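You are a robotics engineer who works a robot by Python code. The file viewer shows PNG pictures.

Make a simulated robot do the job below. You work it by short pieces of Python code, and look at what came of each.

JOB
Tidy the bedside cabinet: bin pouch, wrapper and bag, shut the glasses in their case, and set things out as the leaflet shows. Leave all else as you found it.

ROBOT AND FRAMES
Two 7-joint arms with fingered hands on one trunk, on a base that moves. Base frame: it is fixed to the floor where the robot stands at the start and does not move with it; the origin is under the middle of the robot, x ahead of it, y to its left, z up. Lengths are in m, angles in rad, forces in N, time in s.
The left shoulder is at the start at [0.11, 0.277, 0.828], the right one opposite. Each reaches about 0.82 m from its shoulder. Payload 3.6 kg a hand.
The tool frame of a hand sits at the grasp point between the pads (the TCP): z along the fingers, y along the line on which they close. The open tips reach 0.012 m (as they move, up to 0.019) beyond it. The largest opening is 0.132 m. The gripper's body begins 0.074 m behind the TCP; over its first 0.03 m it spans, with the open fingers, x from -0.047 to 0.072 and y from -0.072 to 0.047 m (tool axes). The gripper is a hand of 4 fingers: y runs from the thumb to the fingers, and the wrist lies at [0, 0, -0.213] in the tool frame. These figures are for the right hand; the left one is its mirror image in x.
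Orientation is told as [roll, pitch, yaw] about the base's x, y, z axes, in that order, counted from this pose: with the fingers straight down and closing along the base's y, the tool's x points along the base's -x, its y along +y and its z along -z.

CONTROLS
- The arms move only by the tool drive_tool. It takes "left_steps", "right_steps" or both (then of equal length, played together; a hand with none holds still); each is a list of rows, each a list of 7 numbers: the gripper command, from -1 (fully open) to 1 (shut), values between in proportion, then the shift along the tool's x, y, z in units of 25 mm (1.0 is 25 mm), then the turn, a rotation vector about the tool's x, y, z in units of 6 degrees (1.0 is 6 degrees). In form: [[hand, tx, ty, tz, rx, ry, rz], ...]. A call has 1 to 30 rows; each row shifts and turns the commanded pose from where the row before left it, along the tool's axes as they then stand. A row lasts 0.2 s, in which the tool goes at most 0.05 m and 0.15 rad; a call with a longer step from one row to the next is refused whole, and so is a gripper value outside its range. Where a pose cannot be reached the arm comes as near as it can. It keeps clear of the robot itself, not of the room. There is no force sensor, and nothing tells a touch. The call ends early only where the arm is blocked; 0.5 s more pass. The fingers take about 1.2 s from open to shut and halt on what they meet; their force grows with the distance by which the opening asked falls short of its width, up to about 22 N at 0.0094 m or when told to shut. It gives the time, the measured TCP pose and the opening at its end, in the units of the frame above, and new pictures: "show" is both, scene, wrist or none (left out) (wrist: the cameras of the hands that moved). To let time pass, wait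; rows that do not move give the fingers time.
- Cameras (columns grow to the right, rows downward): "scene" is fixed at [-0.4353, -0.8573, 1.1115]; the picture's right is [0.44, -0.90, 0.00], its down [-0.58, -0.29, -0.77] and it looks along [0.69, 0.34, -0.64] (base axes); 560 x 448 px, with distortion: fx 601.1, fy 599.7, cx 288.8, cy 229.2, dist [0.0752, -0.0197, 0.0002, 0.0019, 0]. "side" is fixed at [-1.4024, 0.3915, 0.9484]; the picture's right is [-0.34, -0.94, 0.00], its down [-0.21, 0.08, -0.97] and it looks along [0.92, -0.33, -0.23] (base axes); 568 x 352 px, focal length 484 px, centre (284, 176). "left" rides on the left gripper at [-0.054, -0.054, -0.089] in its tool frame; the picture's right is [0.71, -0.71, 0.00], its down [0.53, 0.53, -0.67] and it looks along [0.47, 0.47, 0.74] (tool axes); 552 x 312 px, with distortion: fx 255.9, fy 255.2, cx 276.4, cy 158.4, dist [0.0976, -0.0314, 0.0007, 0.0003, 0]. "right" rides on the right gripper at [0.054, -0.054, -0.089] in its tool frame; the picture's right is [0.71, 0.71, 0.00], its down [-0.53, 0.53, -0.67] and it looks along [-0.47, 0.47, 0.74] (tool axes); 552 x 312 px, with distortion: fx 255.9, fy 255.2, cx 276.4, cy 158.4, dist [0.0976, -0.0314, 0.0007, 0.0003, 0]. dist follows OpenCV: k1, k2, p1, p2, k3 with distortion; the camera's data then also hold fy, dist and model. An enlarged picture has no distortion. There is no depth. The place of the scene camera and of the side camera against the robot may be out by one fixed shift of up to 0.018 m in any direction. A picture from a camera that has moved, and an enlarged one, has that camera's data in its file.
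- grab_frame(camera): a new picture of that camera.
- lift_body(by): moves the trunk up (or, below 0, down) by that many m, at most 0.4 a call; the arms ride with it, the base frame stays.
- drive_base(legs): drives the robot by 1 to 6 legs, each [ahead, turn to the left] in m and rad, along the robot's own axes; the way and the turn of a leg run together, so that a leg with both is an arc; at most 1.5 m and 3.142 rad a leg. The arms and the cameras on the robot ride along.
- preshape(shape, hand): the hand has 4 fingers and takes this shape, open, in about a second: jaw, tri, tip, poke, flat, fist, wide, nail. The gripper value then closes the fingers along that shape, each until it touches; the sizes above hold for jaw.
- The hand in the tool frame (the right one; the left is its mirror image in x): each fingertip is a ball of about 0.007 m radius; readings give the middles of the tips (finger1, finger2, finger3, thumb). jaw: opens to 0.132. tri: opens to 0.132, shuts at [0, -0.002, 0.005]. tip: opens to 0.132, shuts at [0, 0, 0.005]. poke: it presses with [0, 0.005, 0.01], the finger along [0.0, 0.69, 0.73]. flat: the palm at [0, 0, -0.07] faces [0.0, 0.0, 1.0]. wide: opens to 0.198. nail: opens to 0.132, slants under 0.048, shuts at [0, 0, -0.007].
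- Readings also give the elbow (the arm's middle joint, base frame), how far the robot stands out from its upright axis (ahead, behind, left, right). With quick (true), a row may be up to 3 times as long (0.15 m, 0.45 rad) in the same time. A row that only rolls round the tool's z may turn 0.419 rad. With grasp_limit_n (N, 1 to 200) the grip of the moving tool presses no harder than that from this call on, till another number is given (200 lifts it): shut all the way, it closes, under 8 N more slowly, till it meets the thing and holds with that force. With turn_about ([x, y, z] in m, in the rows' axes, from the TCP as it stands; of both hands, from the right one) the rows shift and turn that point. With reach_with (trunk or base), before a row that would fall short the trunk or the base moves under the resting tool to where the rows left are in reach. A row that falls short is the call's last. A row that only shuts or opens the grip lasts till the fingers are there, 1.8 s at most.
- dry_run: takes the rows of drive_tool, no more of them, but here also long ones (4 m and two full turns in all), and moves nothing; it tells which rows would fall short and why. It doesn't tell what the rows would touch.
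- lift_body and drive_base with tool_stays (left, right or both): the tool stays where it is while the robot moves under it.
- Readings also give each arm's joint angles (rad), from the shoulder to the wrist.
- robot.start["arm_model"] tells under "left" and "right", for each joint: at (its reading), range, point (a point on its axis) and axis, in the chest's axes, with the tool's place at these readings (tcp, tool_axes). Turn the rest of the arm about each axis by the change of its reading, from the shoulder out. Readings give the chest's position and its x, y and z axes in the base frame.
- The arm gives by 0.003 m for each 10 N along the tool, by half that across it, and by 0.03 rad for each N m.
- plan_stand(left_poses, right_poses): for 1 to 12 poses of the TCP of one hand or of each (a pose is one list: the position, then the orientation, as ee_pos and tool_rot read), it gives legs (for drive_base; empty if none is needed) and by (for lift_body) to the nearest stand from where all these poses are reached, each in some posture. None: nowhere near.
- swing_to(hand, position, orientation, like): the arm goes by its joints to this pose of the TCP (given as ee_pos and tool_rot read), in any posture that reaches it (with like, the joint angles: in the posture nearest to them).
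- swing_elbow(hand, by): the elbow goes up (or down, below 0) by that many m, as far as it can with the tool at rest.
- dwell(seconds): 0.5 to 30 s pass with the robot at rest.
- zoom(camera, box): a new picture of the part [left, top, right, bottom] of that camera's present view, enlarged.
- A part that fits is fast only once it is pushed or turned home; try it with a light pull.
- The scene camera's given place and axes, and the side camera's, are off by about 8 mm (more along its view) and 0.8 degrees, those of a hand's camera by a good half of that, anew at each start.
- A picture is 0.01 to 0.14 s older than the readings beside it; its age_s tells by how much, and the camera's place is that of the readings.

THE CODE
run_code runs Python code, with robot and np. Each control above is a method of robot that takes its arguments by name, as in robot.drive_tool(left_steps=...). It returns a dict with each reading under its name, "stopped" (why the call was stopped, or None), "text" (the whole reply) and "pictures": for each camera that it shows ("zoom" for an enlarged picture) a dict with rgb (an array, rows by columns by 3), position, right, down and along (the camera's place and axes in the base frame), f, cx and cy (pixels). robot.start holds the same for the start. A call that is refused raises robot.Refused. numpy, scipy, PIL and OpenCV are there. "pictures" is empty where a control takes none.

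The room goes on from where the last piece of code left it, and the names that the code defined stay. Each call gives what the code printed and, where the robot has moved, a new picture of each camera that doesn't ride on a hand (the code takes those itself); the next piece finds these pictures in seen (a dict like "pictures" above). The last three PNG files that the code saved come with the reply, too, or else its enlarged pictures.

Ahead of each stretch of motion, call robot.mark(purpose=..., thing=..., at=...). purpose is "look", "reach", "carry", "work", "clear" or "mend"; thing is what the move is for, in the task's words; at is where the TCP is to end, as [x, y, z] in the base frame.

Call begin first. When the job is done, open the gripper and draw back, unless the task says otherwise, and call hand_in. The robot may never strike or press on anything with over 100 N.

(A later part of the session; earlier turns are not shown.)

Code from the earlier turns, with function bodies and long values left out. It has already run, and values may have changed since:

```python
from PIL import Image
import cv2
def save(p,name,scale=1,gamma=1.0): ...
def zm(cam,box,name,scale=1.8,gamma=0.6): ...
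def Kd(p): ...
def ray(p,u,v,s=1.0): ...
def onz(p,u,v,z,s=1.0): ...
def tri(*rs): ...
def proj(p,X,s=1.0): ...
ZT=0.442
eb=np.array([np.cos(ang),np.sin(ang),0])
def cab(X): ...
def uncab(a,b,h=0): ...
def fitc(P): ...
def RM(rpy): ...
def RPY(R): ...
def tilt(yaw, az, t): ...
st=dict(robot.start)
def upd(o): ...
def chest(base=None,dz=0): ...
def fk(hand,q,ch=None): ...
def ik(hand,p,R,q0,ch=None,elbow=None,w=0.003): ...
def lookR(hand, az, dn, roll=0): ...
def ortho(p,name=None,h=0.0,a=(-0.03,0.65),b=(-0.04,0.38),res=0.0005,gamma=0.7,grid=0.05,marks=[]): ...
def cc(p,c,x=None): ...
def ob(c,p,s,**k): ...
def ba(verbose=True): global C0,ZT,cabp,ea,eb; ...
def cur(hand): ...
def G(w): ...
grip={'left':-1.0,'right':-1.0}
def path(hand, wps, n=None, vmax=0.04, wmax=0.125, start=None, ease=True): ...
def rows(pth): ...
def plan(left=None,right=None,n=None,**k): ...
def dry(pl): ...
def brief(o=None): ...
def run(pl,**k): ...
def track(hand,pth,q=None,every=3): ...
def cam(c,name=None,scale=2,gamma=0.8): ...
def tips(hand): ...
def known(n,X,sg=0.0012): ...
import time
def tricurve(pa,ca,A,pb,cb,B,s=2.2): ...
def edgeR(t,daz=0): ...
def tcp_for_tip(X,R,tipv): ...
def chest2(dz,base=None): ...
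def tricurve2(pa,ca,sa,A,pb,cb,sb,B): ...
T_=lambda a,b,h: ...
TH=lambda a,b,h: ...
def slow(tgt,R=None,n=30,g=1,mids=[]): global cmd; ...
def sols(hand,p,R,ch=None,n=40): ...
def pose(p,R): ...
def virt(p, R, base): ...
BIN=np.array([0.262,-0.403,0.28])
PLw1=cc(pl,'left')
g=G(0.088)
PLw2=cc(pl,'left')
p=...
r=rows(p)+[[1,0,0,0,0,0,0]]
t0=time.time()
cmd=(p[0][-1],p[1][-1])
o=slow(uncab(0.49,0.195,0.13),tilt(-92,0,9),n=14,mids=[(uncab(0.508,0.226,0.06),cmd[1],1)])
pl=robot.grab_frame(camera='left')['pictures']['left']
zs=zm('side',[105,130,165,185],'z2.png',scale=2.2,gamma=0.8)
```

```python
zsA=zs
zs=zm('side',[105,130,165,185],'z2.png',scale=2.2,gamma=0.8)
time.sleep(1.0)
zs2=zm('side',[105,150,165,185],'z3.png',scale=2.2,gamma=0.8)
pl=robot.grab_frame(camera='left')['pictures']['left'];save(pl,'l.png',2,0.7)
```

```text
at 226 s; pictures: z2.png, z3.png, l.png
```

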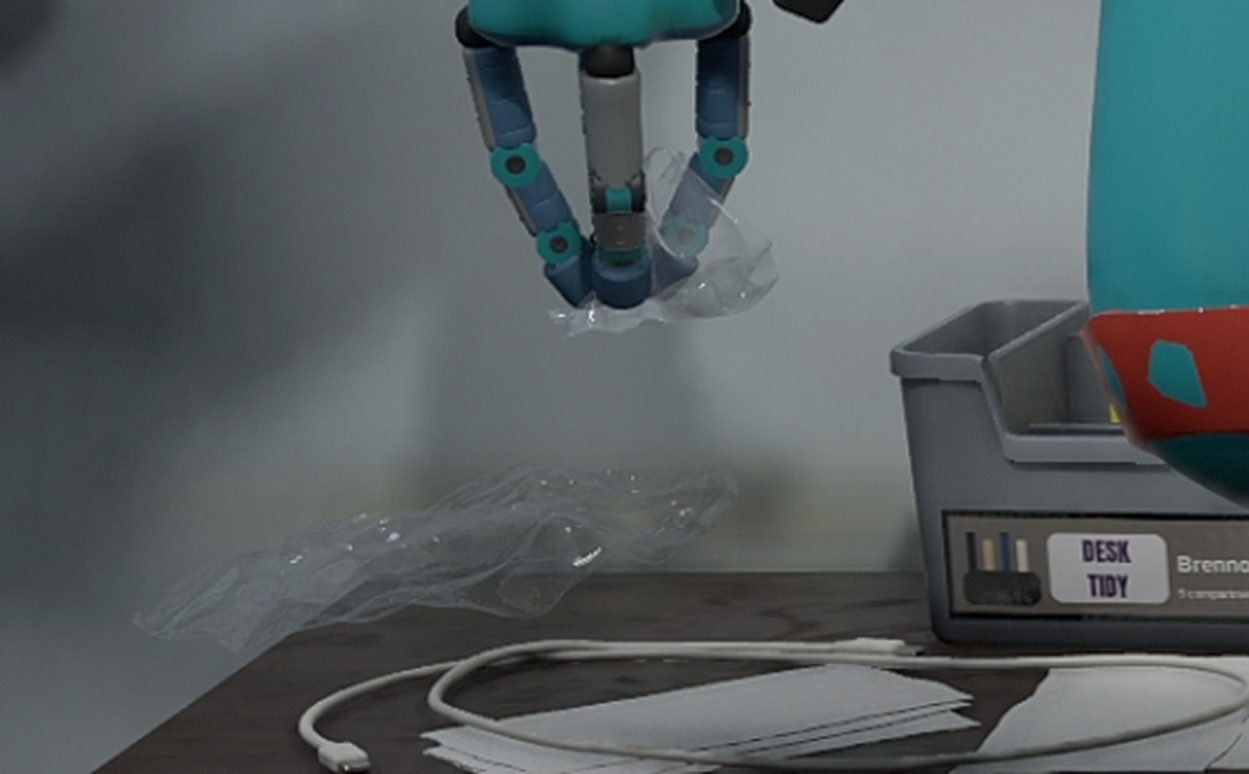

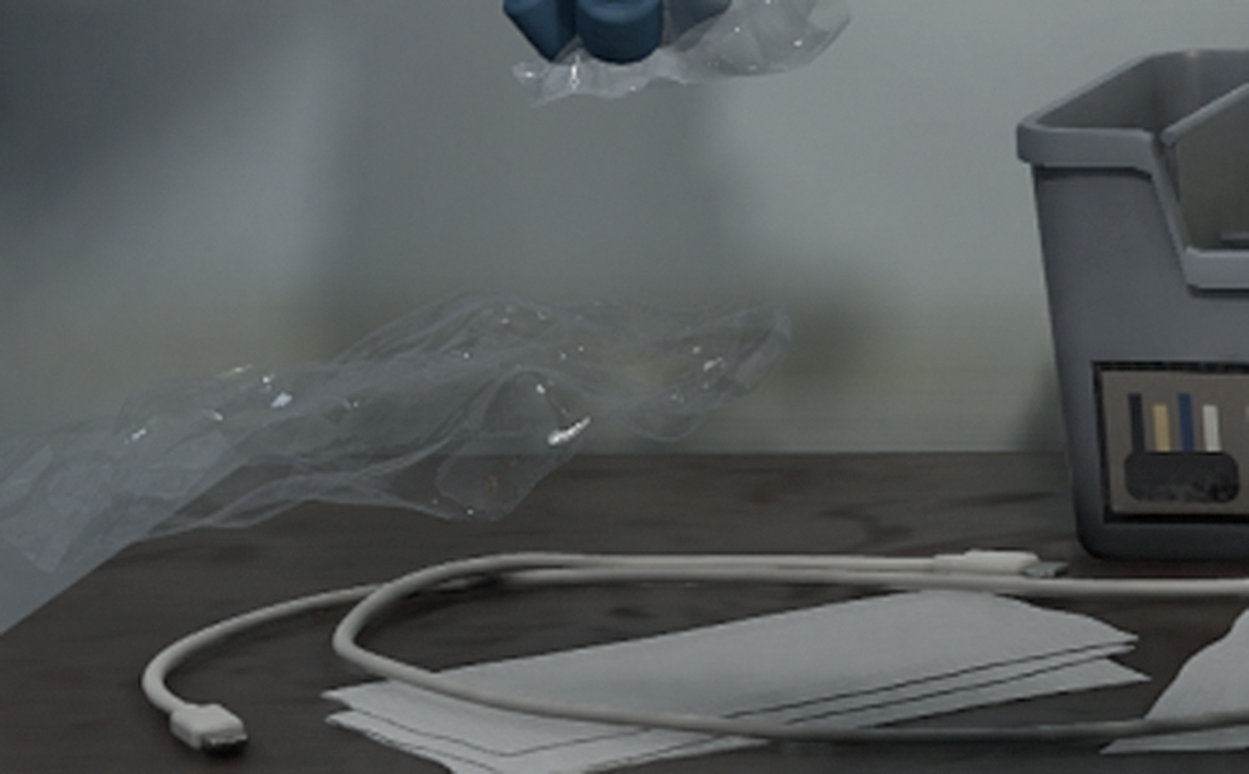

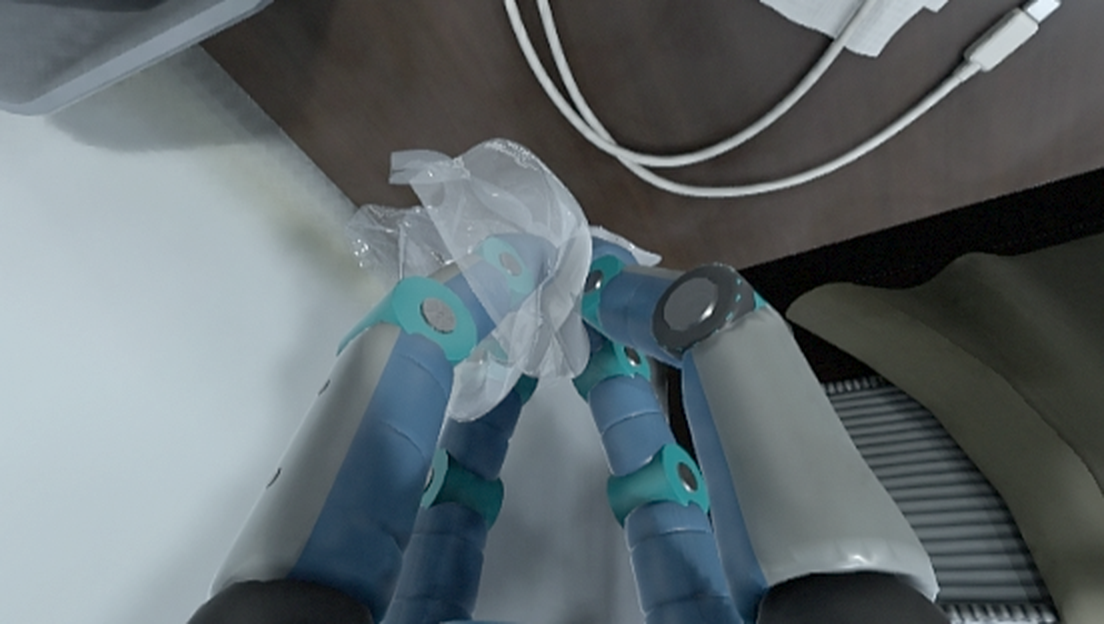

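```python
x,y,h=st['robot x, y, heading']
Pv=np.array([0.44,-0.265,0.62]);Rv=tilt(-120,-62,18)
wps=[(uncab(0.40,0.12,0.2),tilt(-100,0,6),1),(uncab(0.2,0.07,0.21),tilt(-110,-30,4),1),(uncab(0.03,0.06,0.2),tilt(-115,-60,8),1),(Pv,Rv,1)]
p=path('left',wps,n=46,start=cmd);track('left',p,every=6)
r=rows(p);print(np.abs(np.array(r)[:,1:4]).max()*25)
p30=path('left',wps,n=30,start=cmd);d=robot.dry_run(left_steps=rows(p30))['text'];print(d[:300])
if 'fall short' not in d:
    for part in (r[:23],r[23:]):
        t0=time.time();o=upd(robot.drive_tool(left_steps=part));brief(o);print(time.time()-t0)
        if o['stopped']: break
    cmd=cur('left') if o['stopped'] else (p[0][-1],p[1][-1])
    pl=robot.grab_frame(camera='left')['pictures']['left'];save(pl,'l.png',2,0.7)
    zs=zm('side',[105,130,165,185],'z2.png',scale=2.2,gamma=0.8)
```

```text
0 [0.7621 0.294  0.5793] [ 1.12  1.85 -1.1   1.66 -1.43  1.09 -2.5 ] 0.000 0.000 [0.4925 0.4327 0.8829]
6 [0.7019 0.2634 0.6301] [ 1.17  1.99 -1.04  1.93 -1.38  1.19 -2.42] 0.000 0.000 [0.4617 0.4439 0.9177]
12 [0.6368 0.2046 0.6529] [ 1.23  2.   -0.94  2.19 -1.37  1.29 -2.24] 0.000 0.000 [0.4602 0.4432 0.9218]
18 [0.5868 0.1273 0.658 ] [ 1.34  1.77 -0.86  2.33 -1.41  1.46 -1.96] 0.000 0.000 [0.5103 0.4148 0.887 ]
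24 [0.5447 0.0451 0.6592] [ 1.49  1.43 -0.89  2.36 -1.46  1.61 -1.69] 0.000 0.000 [0.5724 0.3397 0.8471]
30 [ 0.509  -0.0398  0.6546] [ 1.62  1.1  -0.98  2.29 -1.55  1.66 -1.49] 0.000 0.000 [0.6041 0.2437 0.8238]
36 [ 0.4788 -0.1266  0.6463] [ 1.72  0.82 -1.08  2.14 -1.67  1.64 -1.41] 0.000 0.000 [0.6042 0.1527 0.8154]
42 [ 0.4528 -0.2139  0.6313] [ 1.8   0.59 -1.2   1.94 -1.81  1.55 -1.4 ] 0.000 0.000 [0.5832 0.0766 0.8151]
46 [ 0.44  -0.265  0.62 ] [ 1.84  0.45 -1.25  1.8  -1.89  1.48 -1.42] 0.000 0.000 [0.5636 0.0377 0.8118]
15.336907226505769
every row is in reach
left fingertips at the last pose, as now bent (base frame): [[0.441, -0.274, 0.617], [0.452, -0.272, 0.617], [0.449, -0.263, 0.613], [0.439, -0.265, 0.615]]
left [0.5523 0.0585 0.663 ] cab [0.2    0.071  0.2137] rot [0.074, -0.013, -1.919] w 0.0 q [1.517, 1.499, -0.897, 2.363, -1.421, 1.595, -1.726] el [0.5652, 0.3537, 0.8551]
right [ 0.101  -0.6074  0.6473] cab [-0.5748 -0.1451  0.198 ] rot [0.007, 0.017, -0.322] w 0.132 q [0.939, 2.339, -0.974, 2.133, 2.07, -1.075, -1.63] el [-0.1278, -0.4918, 0.989]
t 231.1 base [0.06, 0.0141, -0.51] chest [0.1212, -0.0218, 0.8078]
38.770442724227905
left [ 0.4431 -0.2657  0.6225] cab [-0.1421  0.0706  0.1732] rot [0.268, -0.166, -2.109] w 0.0 q [1.81, 0.44, -1.192, 1.792, -1.911, 1.538, -1.435] el [0.5656, 0.0381, 0.802]
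right [ 0.1011 -0.6075  0.6477] cab [-0.5749 -0.145   0.1984] rot [0.007, 0.017, -0.322] w 0.132 q [0.935, 2.334, -0.976, 2.133, 2.066, -1.073, -1.627] el [-0.1285, -0.4901, 0.9895]
t 236.1 base [0.06, 0.0141, -0.51] chest [0.1218, -0.0214, 0.811]
35.46756362915039
at 236 s; pictures: scene, side, l.png, z2.png
```

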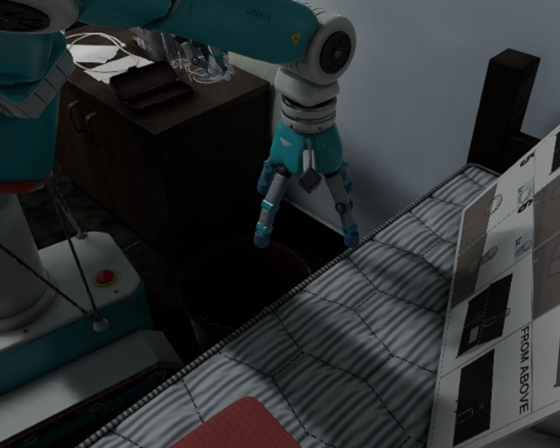

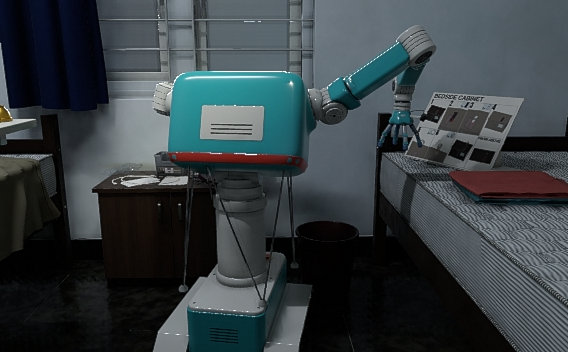

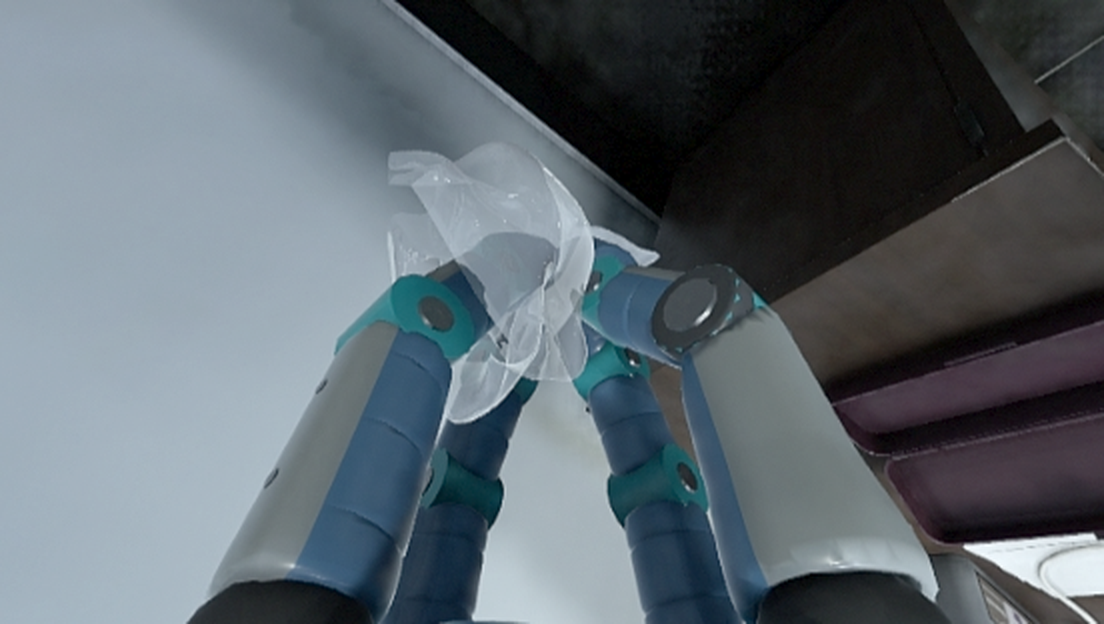

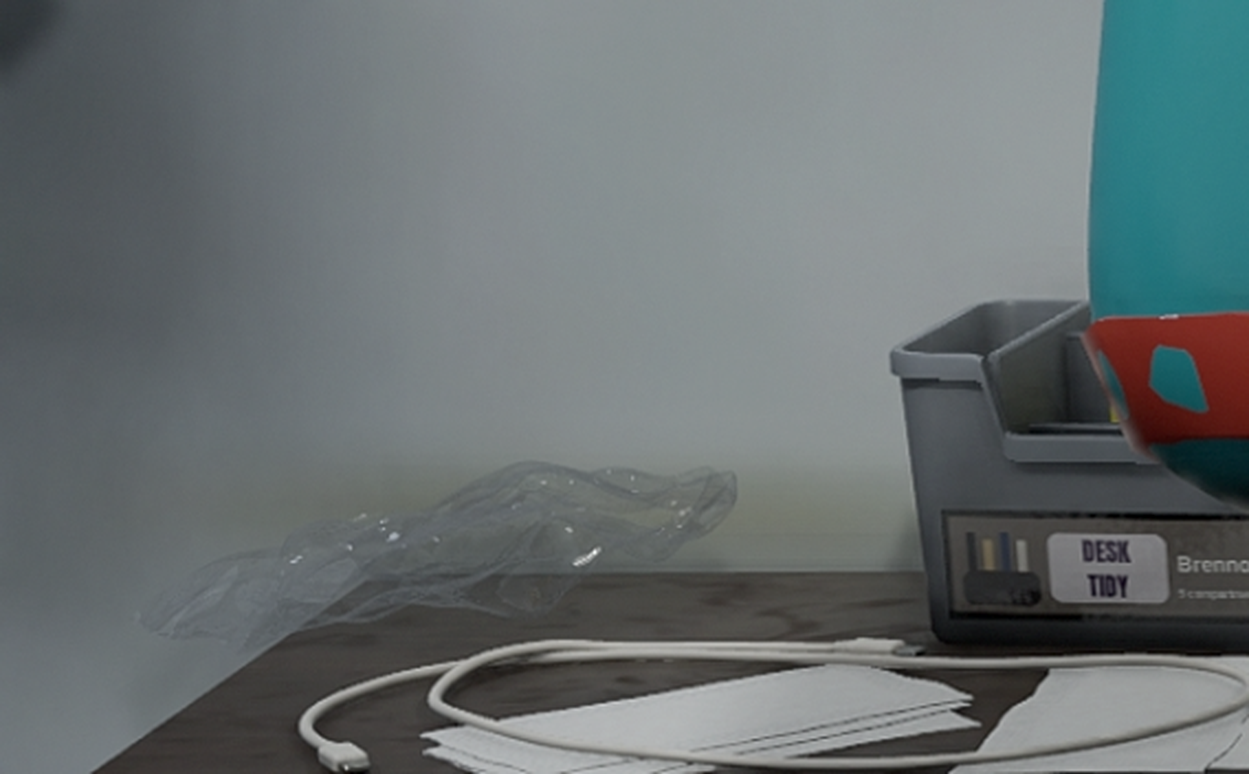

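```python
robot.mark(purpose='carry',thing='wrapper',at=[0.262,-0.403,0.32])
o=upd(robot.drive_base(legs=[[0,-0.5]]));brief(o);cmd=cur('left')
wps=[([BIN[0],BIN[1],0.32],tilt(-150,-95,22),1)]
p=path('left',wps,n=20,start=cmd);track('left',p,every=5)
d=robot.dry_run(left_steps=rows(p))['text'];print(d[:300])
```

```text
left [ 0.2866 -0.3988  0.6231] cab [-0.318  -0.0355  0.1738] rot [0.271, -0.168, -2.607] w 0.0 q [1.81, 0.442, -1.192, 1.792, -1.909, 1.534, -1.442] el [0.5364, -0.1884, 0.8002]
right [-0.1776 -0.5389  0.647 ] cab [-0.5985 -0.431   0.1977] rot [0.007, 0.016, -0.812] w 0.132 q [0.935, 2.335, -0.976, 2.131, 2.068, -1.073, -1.63] el [-0.3258, -0.3285, 0.9921]
t 238.2 base [0.0817, 0.0265, -0.998] chest [0.1177, -0.0334, 0.8099]
0 [ 0.2866 -0.3988  0.6231] [ 1.8   0.45 -1.19  1.8  -1.91  1.53 -1.44] 0.000 0.000 [ 0.537  -0.1885  0.7999]
5 [ 0.2808 -0.3998  0.5513] [ 1.67  0.4  -1.28  1.78 -2.08  1.45 -1.44] 0.000 0.000 [ 0.5322 -0.1833  0.7516]
10 [ 0.2743 -0.4009  0.4716] [ 1.53  0.34 -1.37  1.69 -2.26  1.33 -1.46] 0.000 0.000 [ 0.5205 -0.1728  0.7019]
15 [ 0.2678 -0.402   0.3918] [ 1.4   0.27 -1.45  1.52 -2.4   1.19 -1.49] 0.000 0.000 [ 0.5005 -0.1591  0.6568]
20 [ 0.262 -0.403  0.32 ] [ 1.3   0.18 -1.51  1.31 -2.5   1.02 -1.53] 0.000 0.000 [ 0.4729 -0.1467  0.622 ]
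every row is in reach
left fingertips at the last pose, as now bent (base frame): [[0.255, -0.41, 0.315], [0.265, -0.413, 0.315], [0.268, -0.404, 0.31], [0.258, -0.401, 0.312]]
at 238 s; pictures: scene, side
```

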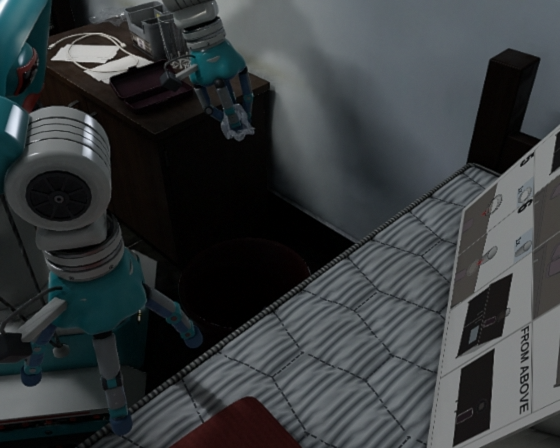

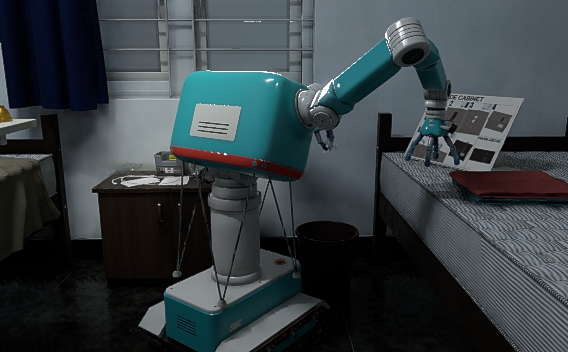

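```python
o=slow(np.array([BIN[0],BIN[1],0.32]),tilt(-150,-95,22),n=20)
brief()
if not o['stopped']:
    robot.mark(purpose='clear',thing='wrapper',at=[0.262,-0.403,0.32])
    o=upd(robot.drive_tool(left_steps=[[-1,0,0,0,0,0,0]]));grip['left']=-1;print(st['left_fingertips'],st['time_s'])
    z1=zm('scene',[150,100,340,330],'z1.png',gamma=0.45)
    pl=robot.grab_frame(camera='left')['pictures']['left'];save(pl,'l.png',2,0.6)
```

```text
None cab [-0.3323 -0.0583 -0.1298] lag mm [1.6 2.  0.5] deg 0.2 v mm/s 69.3 w 0.0 [0.0, 0.0073, 0.0077] [0.0002, -0.0078, 0.0061] wall 29 t 242.6
left [ 0.2604 -0.405   0.3195] cab [-0.3323 -0.0583 -0.1298] rot [0.321, -0.219, -2.652] w 0.0 q [1.37, 0.173, -1.597, 1.306, -2.45, 0.983, -1.452] el [0.4721, -0.1575, 0.6368]
right [-0.1767 -0.541   0.6469] cab [-0.6002 -0.4295  0.1976] rot [0.007, 0.016, -0.812] w 0.132 q [0.935, 2.334, -0.976, 2.131, 2.066, -1.073, -1.628] el [-0.3261, -0.3307, 0.9911]
t 242.6 base [0.0817, 0.0265, -0.998] chest [0.1178, -0.0336, 0.8099]
[[-0.0724, 0.0, 0.0065], [0.0003, 0.0737, 0.0058], [0.0732, -0.0004, 0.0065], [0.0, -0.0731, 0.0053]] 243.9
at 244 s; pictures: scene, side, z1.png, l.png
```

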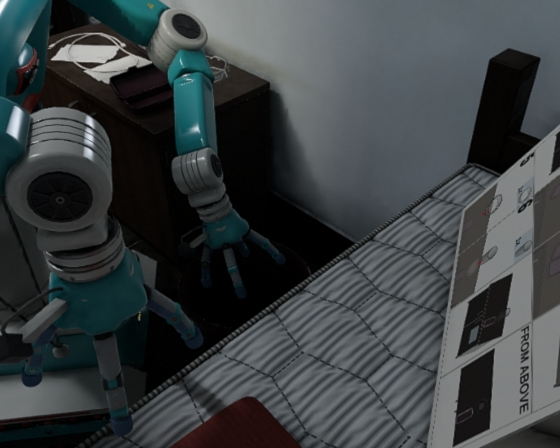

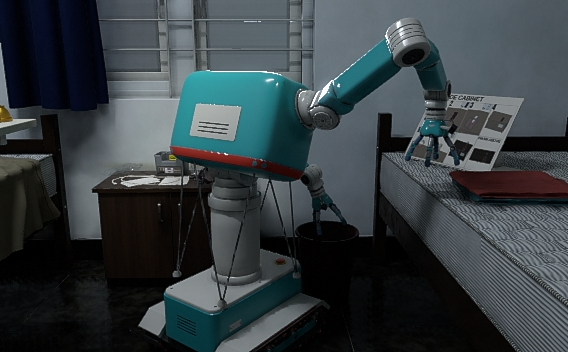

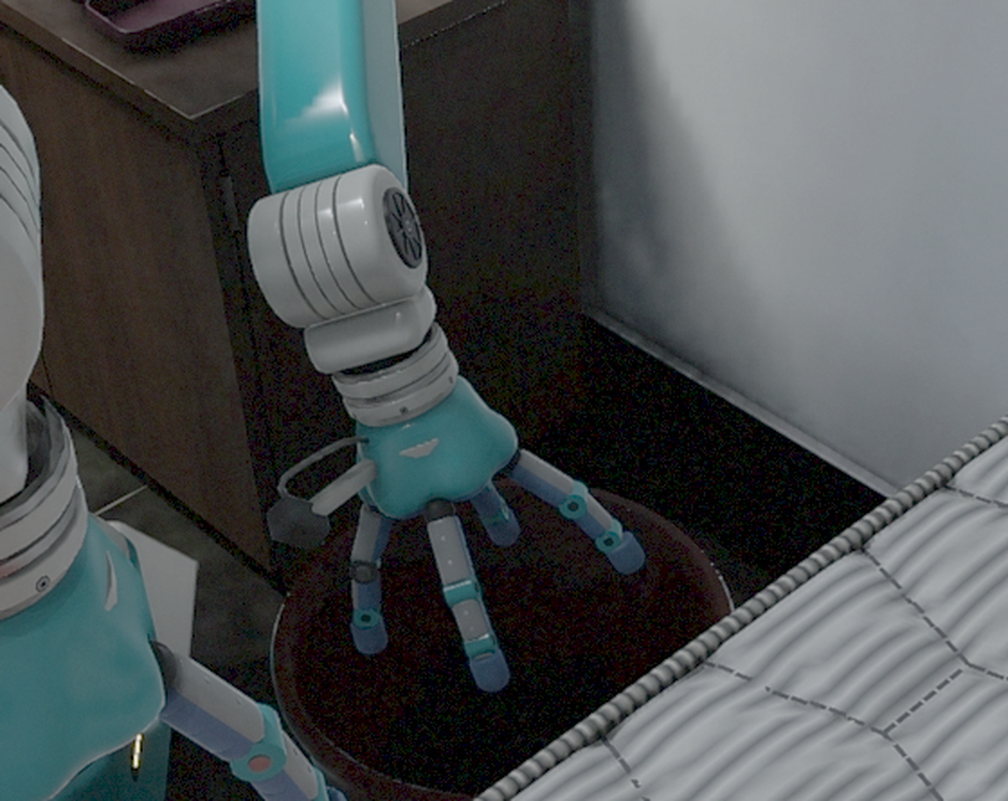

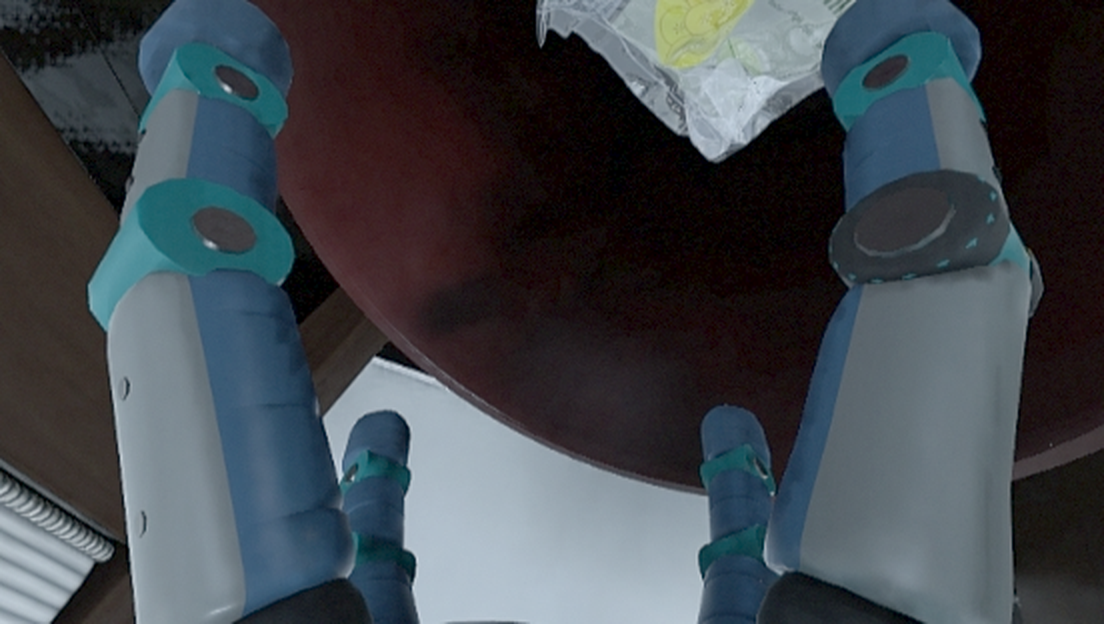

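```python
wps=[([0.285,-0.385,0.50],tilt(-150,-90,16),-1),([0.35,-0.33,0.63],tilt(-148,-80,10),-1),([0.43,-0.25,0.67],tilt(-145,-50,6),-1)]
pl_=plan(left=wps,vmax=0.045)
robot.mark(purpose='clear',thing='wrapper',at=[0.43,-0.25,0.67])
run(pl_)
robot.mark(purpose='reach',thing='bag',at=[float(v) for v in uncab(0.54,0.29,0.03)])
o=upd(robot.drive_base(legs=[[-0.025,0.52]]));brief(o)
Rw=tilt(-95,0,16)
wps=[(uncab(0.29,0.11,0.225),tilt(-105,0,8),-1),(uncab(0.51,0.20,0.15),Rw,-1)]
p=path('left',wps,vmax=0.04,wmax=0.125);q=track('left',p,every=3)
d=robot.dry_run(left_steps=rows(p))['text'];print(d)
print(ik('left',uncab(0.55,0.29,0.02),Rw,q))
if 'fall short' not in d:
    run({'left':p})
    pl=robot.grab_frame(camera='left')['pictures']['left'];save(pl,'l.png',2,0.7);PLb1=cc(pl,'left')
    ortho(PLb1,'o.png',h=0.0,a=(0.42,0.74),b=(0.14,0.42),res=0.0003,grid=0.02)
    zs=zm('side',[105,130,165,185],'z2.png',scale=2.2,gamma=0.8)
```

```text
left err mm [ 1.7 -0.3  0.9] deg 0.18
left [ 0.4317 -0.2503  0.6709] cab [-0.1311  0.0549  0.2216] rot [0.102, 0.007, -2.53] w 0.1314 q [1.744, 0.984, -1.033, 2.211, -1.515, 1.724, -1.491] el [0.6495, -0.0691, 0.8435]
right [-0.1769 -0.541   0.6467] cab [-0.6003 -0.4297  0.1974] rot [0.007, 0.016, -0.812] w 0.132 q [0.932, 2.328, -0.977, 2.131, 2.063, -1.072, -1.627] el [-0.3261, -0.3307, 0.9911]
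t 247.2 base [0.0817, 0.0265, -0.998] chest [0.1189, -0.0325, 0.8117]
left [ 0.4966 -0.0399  0.6711] cab [0.089  0.0495 0.2218] rot [0.1, 0.006, -1.993] w 0.1314 q [1.744, 0.986, -1.031, 2.211, -1.511, 1.726, -1.491] el [0.5904, 0.2281, 0.8408]
right [ 0.122  -0.5998  0.6476] cab [-0.561  -0.1276  0.1983] rot [0.007, 0.015, -0.274] w 0.132 q [0.932, 2.33, -0.974, 2.135, 2.063, -1.073, -1.623] el [-0.1116, -0.4926, 0.9907]
t 249.2 base [0.0569, 0.0144, -0.463] chest [0.1159, -0.0137, 0.8118]
0 [ 0.4966 -0.0399  0.6711] [ 1.74  0.99 -1.03  2.21 -1.52  1.72 -1.5 ] 0.000 0.000 [0.5909 0.23   0.8392]
3 [0.5503 0.0398 0.6738] [ 1.62  1.31 -0.97  2.27 -1.49  1.68 -1.68] 0.000 0.000 [0.5684 0.3284 0.851 ]
6 [0.6189 0.1327 0.6743] [ 1.49  1.63 -0.95  2.18 -1.49  1.56 -1.99] 0.000 0.000 [0.5144 0.4122 0.8757]
9 [0.6904 0.2202 0.6535] [ 1.35  1.83 -1.02  2.   -1.52  1.33 -2.27] 0.000 0.000 [0.4716 0.449  0.8939]
12 [0.7613 0.2989 0.608 ] [ 1.23  1.83 -1.11  1.72 -1.53  1.09 -2.49] 0.000 0.000 [0.4703 0.4529 0.8849]
13 [0.7732 0.3114 0.5993] [ 1.21  1.82 -1.13  1.66 -1.53  1.06 -2.53] 0.000 0.000 [0.4732 0.4518 0.8805]
every row is in reach
left fingertips at the last pose, as now bent (base frame): [[0.769, 0.238, 0.593], [0.845, 0.303, 0.615], [0.781, 0.382, 0.597], [0.706, 0.316, 0.575]]
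(array([ 1.1804,  1.3257, -1.1643,  0.922 , -1.5207,  0.9489, -2.879 ]), np.float64(9.847485865821676e-05), np.float64(0.00020593347012989692), array([0.5447, 0.3737, 0.7705]))
left err mm [ 0.6826 -5.055   2.1673] deg 0.06
left [0.7739 0.3063 0.6015] cab [0.5054 0.2023 0.1522] rot [0.279, 0.024, -1.654] w 0.1314 q [1.107, 1.808, -0.99, 1.667, -1.541, 1.087, -2.512] el [0.4748, 0.4533, 0.8734]
right [ 0.1221 -0.6001  0.6472] cab [-0.5612 -0.1274  0.1979] rot [0.007, 0.015, -0.274] w 0.132 q [0.932, 2.328, -0.974, 2.133, 2.061, -1.072, -1.623] el [-0.1102, -0.497, 0.9918]
t 253.0 base [0.0567, 0.0143, -0.463] chest [0.1157, -0.0137, 0.8118]
at 253 s; pictures: scene, side, l.png, o.png, z2.png
```

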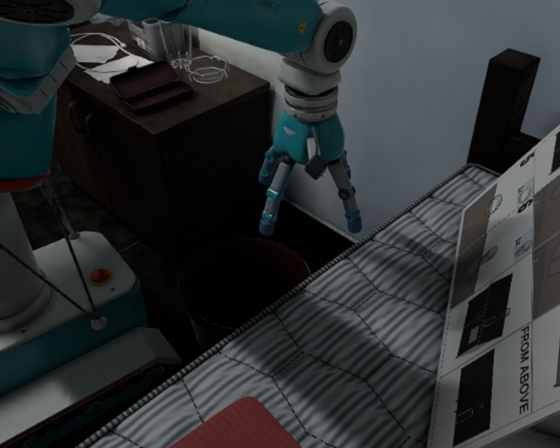

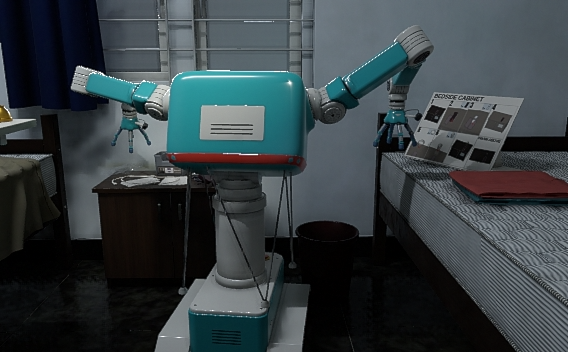

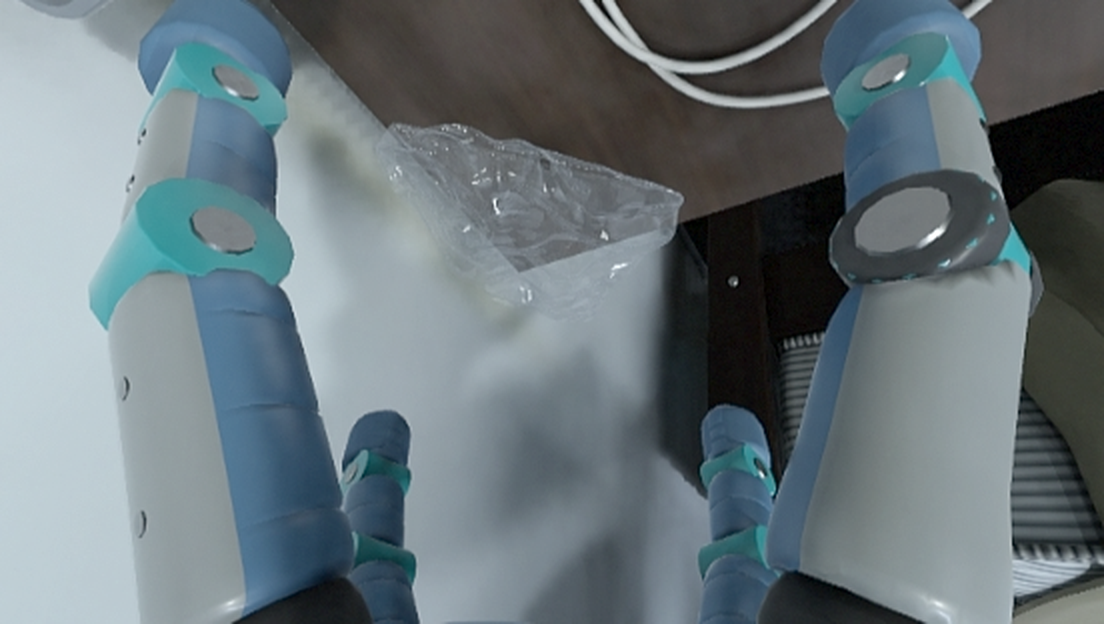

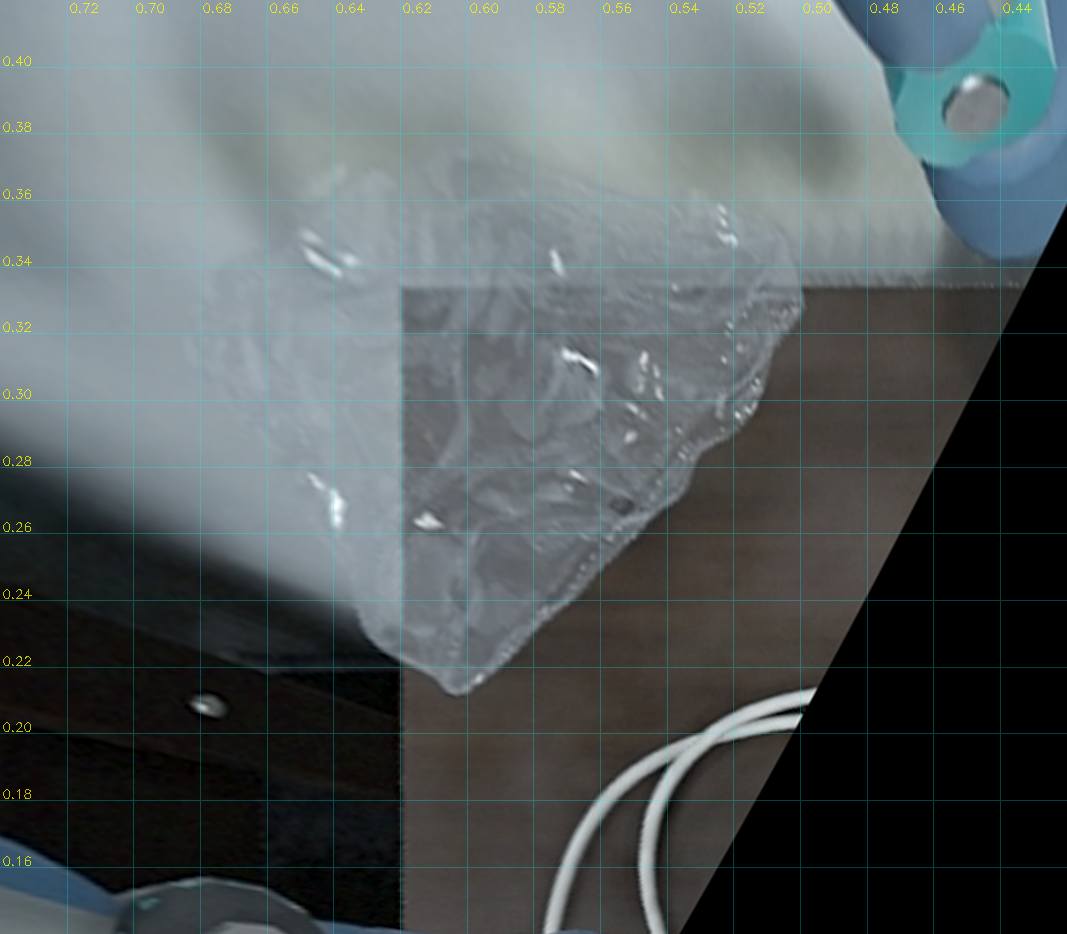

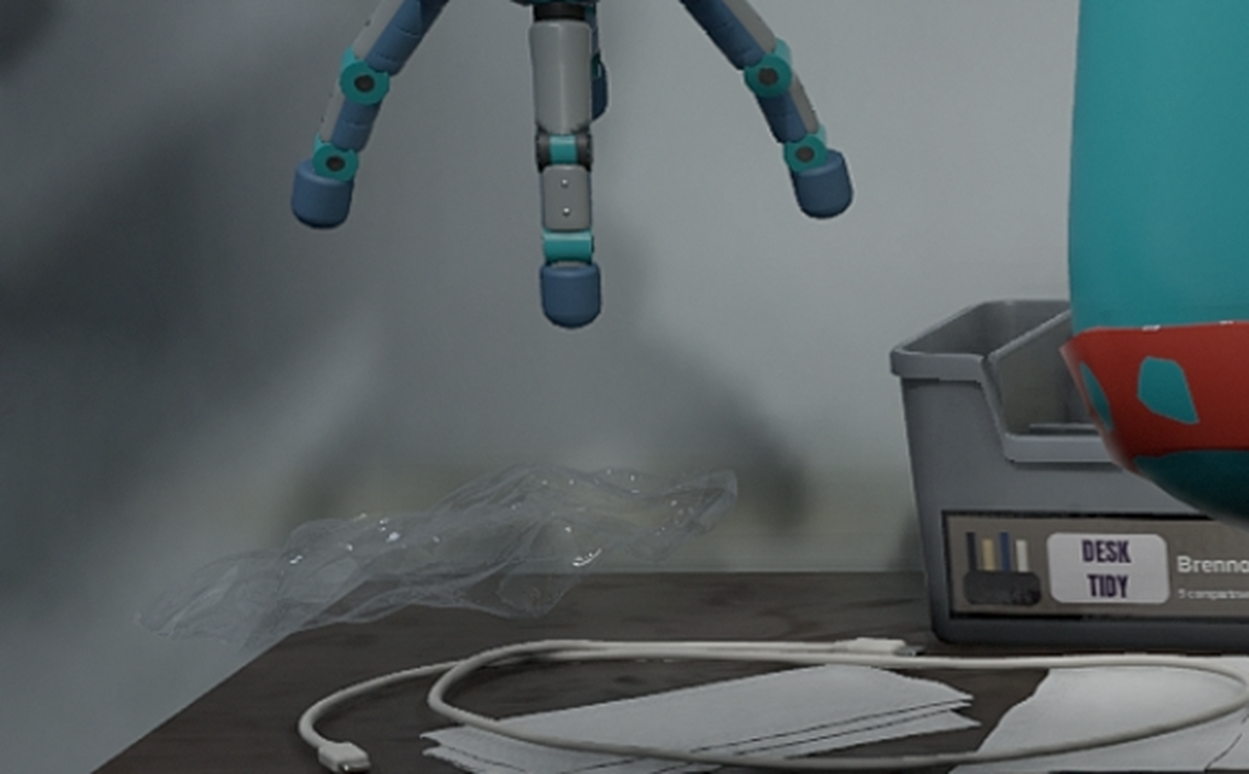

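```python
Rw=tilt(-65,0,12);g=G(0.096)
cmd=(p[0][-1],p[1][-1])
pl_=plan(left=[(uncab(0.535,0.262,0.12),tilt(-75,0,13),g),(uncab(0.547,0.288,0.078),Rw,g)],vmax=0.022,wmax=0.1,start=cmd)
dry(pl_)
run(pl_);cmd=(pl_['left'][0][-1],pl_['left'][1][-1])
print([cab(t) for t in tips('left')])
pl=robot.grab_frame(camera='left')['pictures']['left'];save(pl,'l.png',2,0.8);PLb2=cc(pl,'left')
zs=zm('side',[105,130,165,185],'z2.png',scale=2.2,gamma=0.8)
```

```text
dry 7 every row is in reach
left fingertips at the last pose, as now bent (base frame): [[0.9, 0.251, 0.529], [0.935, 0.347, 0.537], [0.84, 0.383, 0.517], [0.806, 0.286, 0.51]]
left err mm [ 1.5842 -3.0449 -0.7327] deg 0.16
left [0.87   0.3154 0.5266] cab [0.5446 0.2905 0.0773] rot [0.192, -0.087, -1.141] w 0.0937 q [1.243, 1.358, -1.065, 0.929, -1.552, 1.166, -2.372] el [0.5482, 0.3733, 0.7941]
right [ 0.1223 -0.6002  0.6472] cab [-0.5612 -0.1272  0.1979] rot [0.007, 0.015, -0.274] w 0.132 q [0.927, 2.321, -0.976, 2.133, 2.054, -1.068, -1.618] el [-0.1133, -0.4969, 0.994]
t 255.0 base [0.0567, 0.0143, -0.463] chest [0.1164, -0.0131, 0.8138]
[array([0.5059, 0.3287, 0.0765]), array([0.5822, 0.3295, 0.0828]), array([0.5842, 0.2549, 0.0661]), array([0.5077, 0.2527, 0.0617])]
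at 255 s; pictures: scene, side, l.png, z2.png
```

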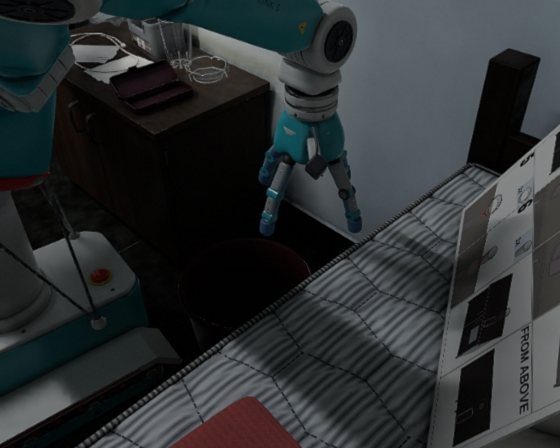

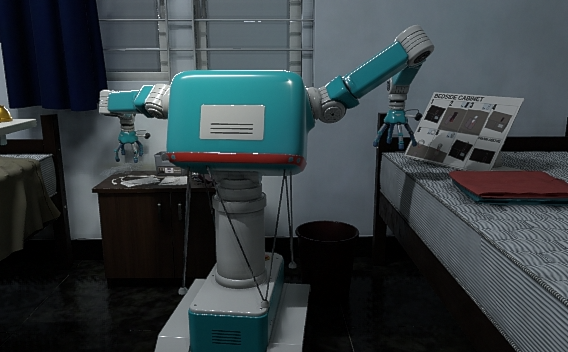

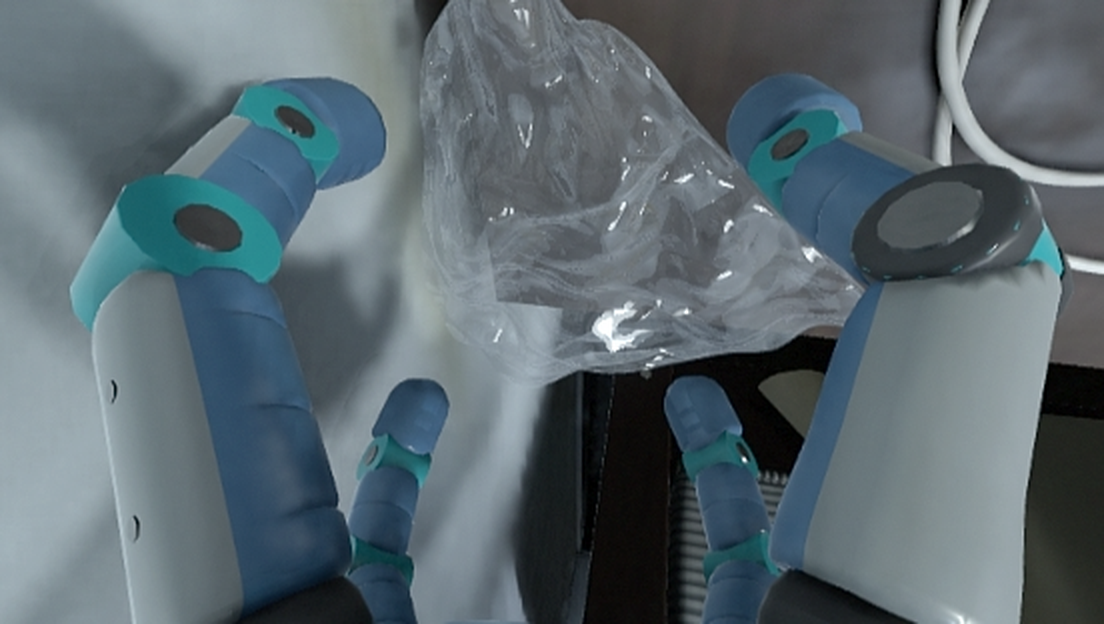

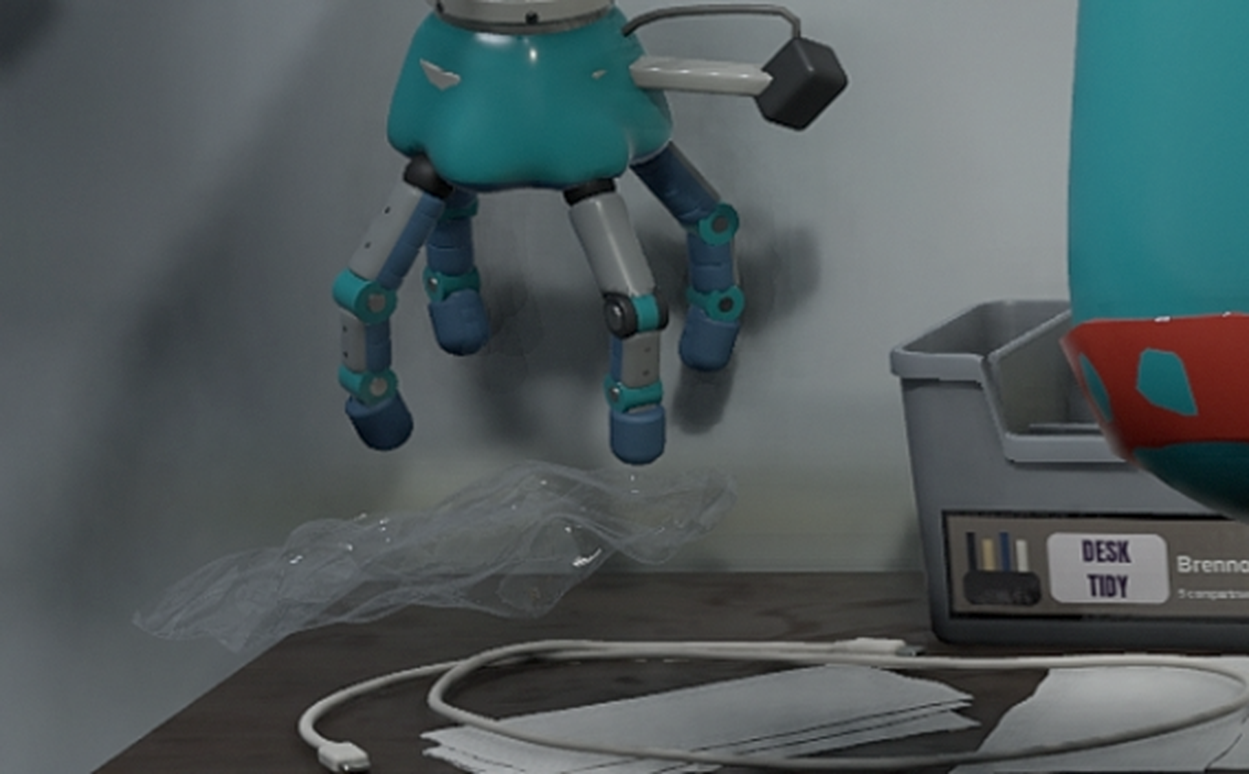

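```python
for uv in [(450,5),(425,70),(422,150),(430,235),(455,300),(560,5),(610,30),(700,125),(790,230)]:
    print(uv,[np.round(cab(onz(PLb2,*uv,ZT+hh,2))[:2],3) for hh in (0.02,0.035,0.05)])
im=np.array(Image.open('l.png')).copy()
for t in tips('left'):
    for dz in(0.02,0.035,0.052):
        u,v=proj(PLb2,t+[0,0,-dz]+0.003*eb,2)[0];cv2.circle(im,(int(u),int(v)),6,(255,0,0),2)
Image.fromarray(im).save('l2.png')
```

```text
(450, 5) [array([0.499, 0.327]), array([0.494, 0.321]), array([0.49 , 0.315])]
(425, 70) [array([0.514, 0.337]), array([0.508, 0.33 ]), array([0.502, 0.323])]
(422, 150) [array([0.538, 0.343]), array([0.529, 0.336]), array([0.521, 0.328])]
(430, 235) [array([0.571, 0.348]), array([0.559, 0.34 ]), array([0.547, 0.332])]
(455, 300) [array([0.603, 0.344]), array([0.587, 0.336]), array([0.572, 0.329])]
(560, 5) [array([0.498, 0.299]), array([0.494, 0.296]), array([0.49 , 0.293])]
(610, 30) [array([0.503, 0.287]), array([0.498, 0.285]), array([0.494, 0.283])]
(700, 125) [array([0.525, 0.261]), array([0.518, 0.262]), array([0.511, 0.264])]
(790, 230) [array([0.556, 0.23 ]), array([0.546, 0.234]), array([0.535, 0.239])]
at 255 s; pictures: l2.png
```

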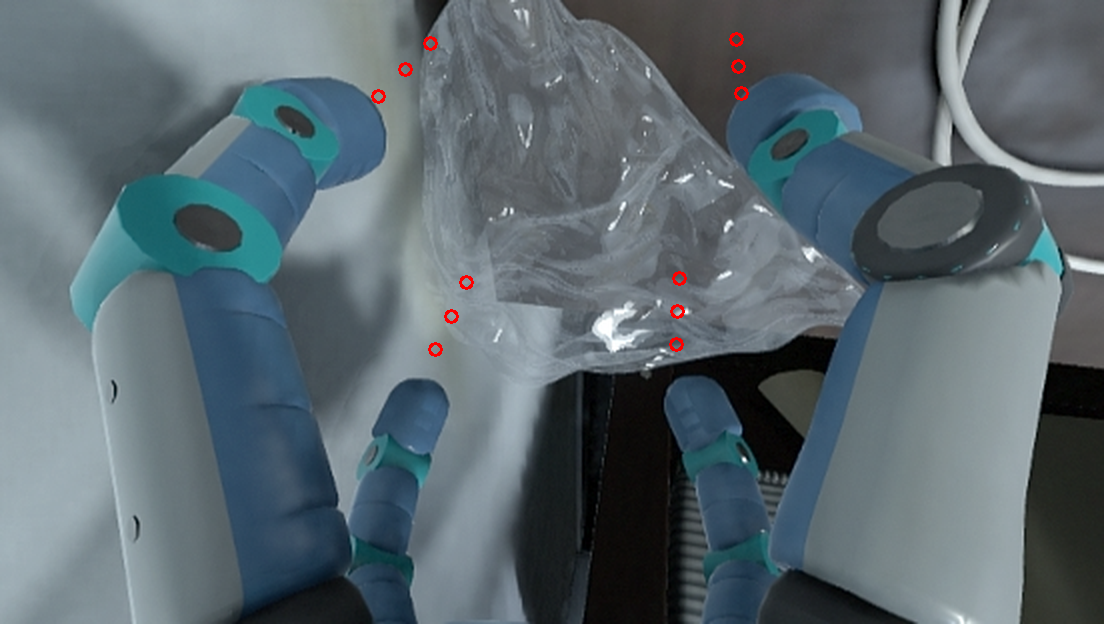

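```python
P=cur('left')[0];off=cmd[0]-P
o=slow(uncab(0.545,0.295,0.026)+off,n=11,g=g,mids=[(uncab(0.545,0.2945,0.06)+off,cmd[1],g)])
print([cab(t) for t in tips('left')])
pl=robot.grab_frame(camera='left')['pictures']['left'];save(pl,'l.png',2,0.8)
zs=zm('side',[105,130,165,185],'z2.png',scale=2.2,gamma=0.8)
```

```text
None cab [0.5468 0.2945 0.0272] lag mm [-1.7  1.2 -0.4] deg 0.1 v mm/s 19.3 w 0.0956 [0.0002, 0.0542, 0.0049] [0.0002, -0.0547, 0.006] wall 7 t 257.6
[array([0.507 , 0.3334, 0.0276]), array([0.5843, 0.3336, 0.0327]), array([0.5873, 0.2575, 0.0167]), array([0.51  , 0.2569, 0.0109])]
at 258 s; pictures: scene, side, l.png, z2.png
```

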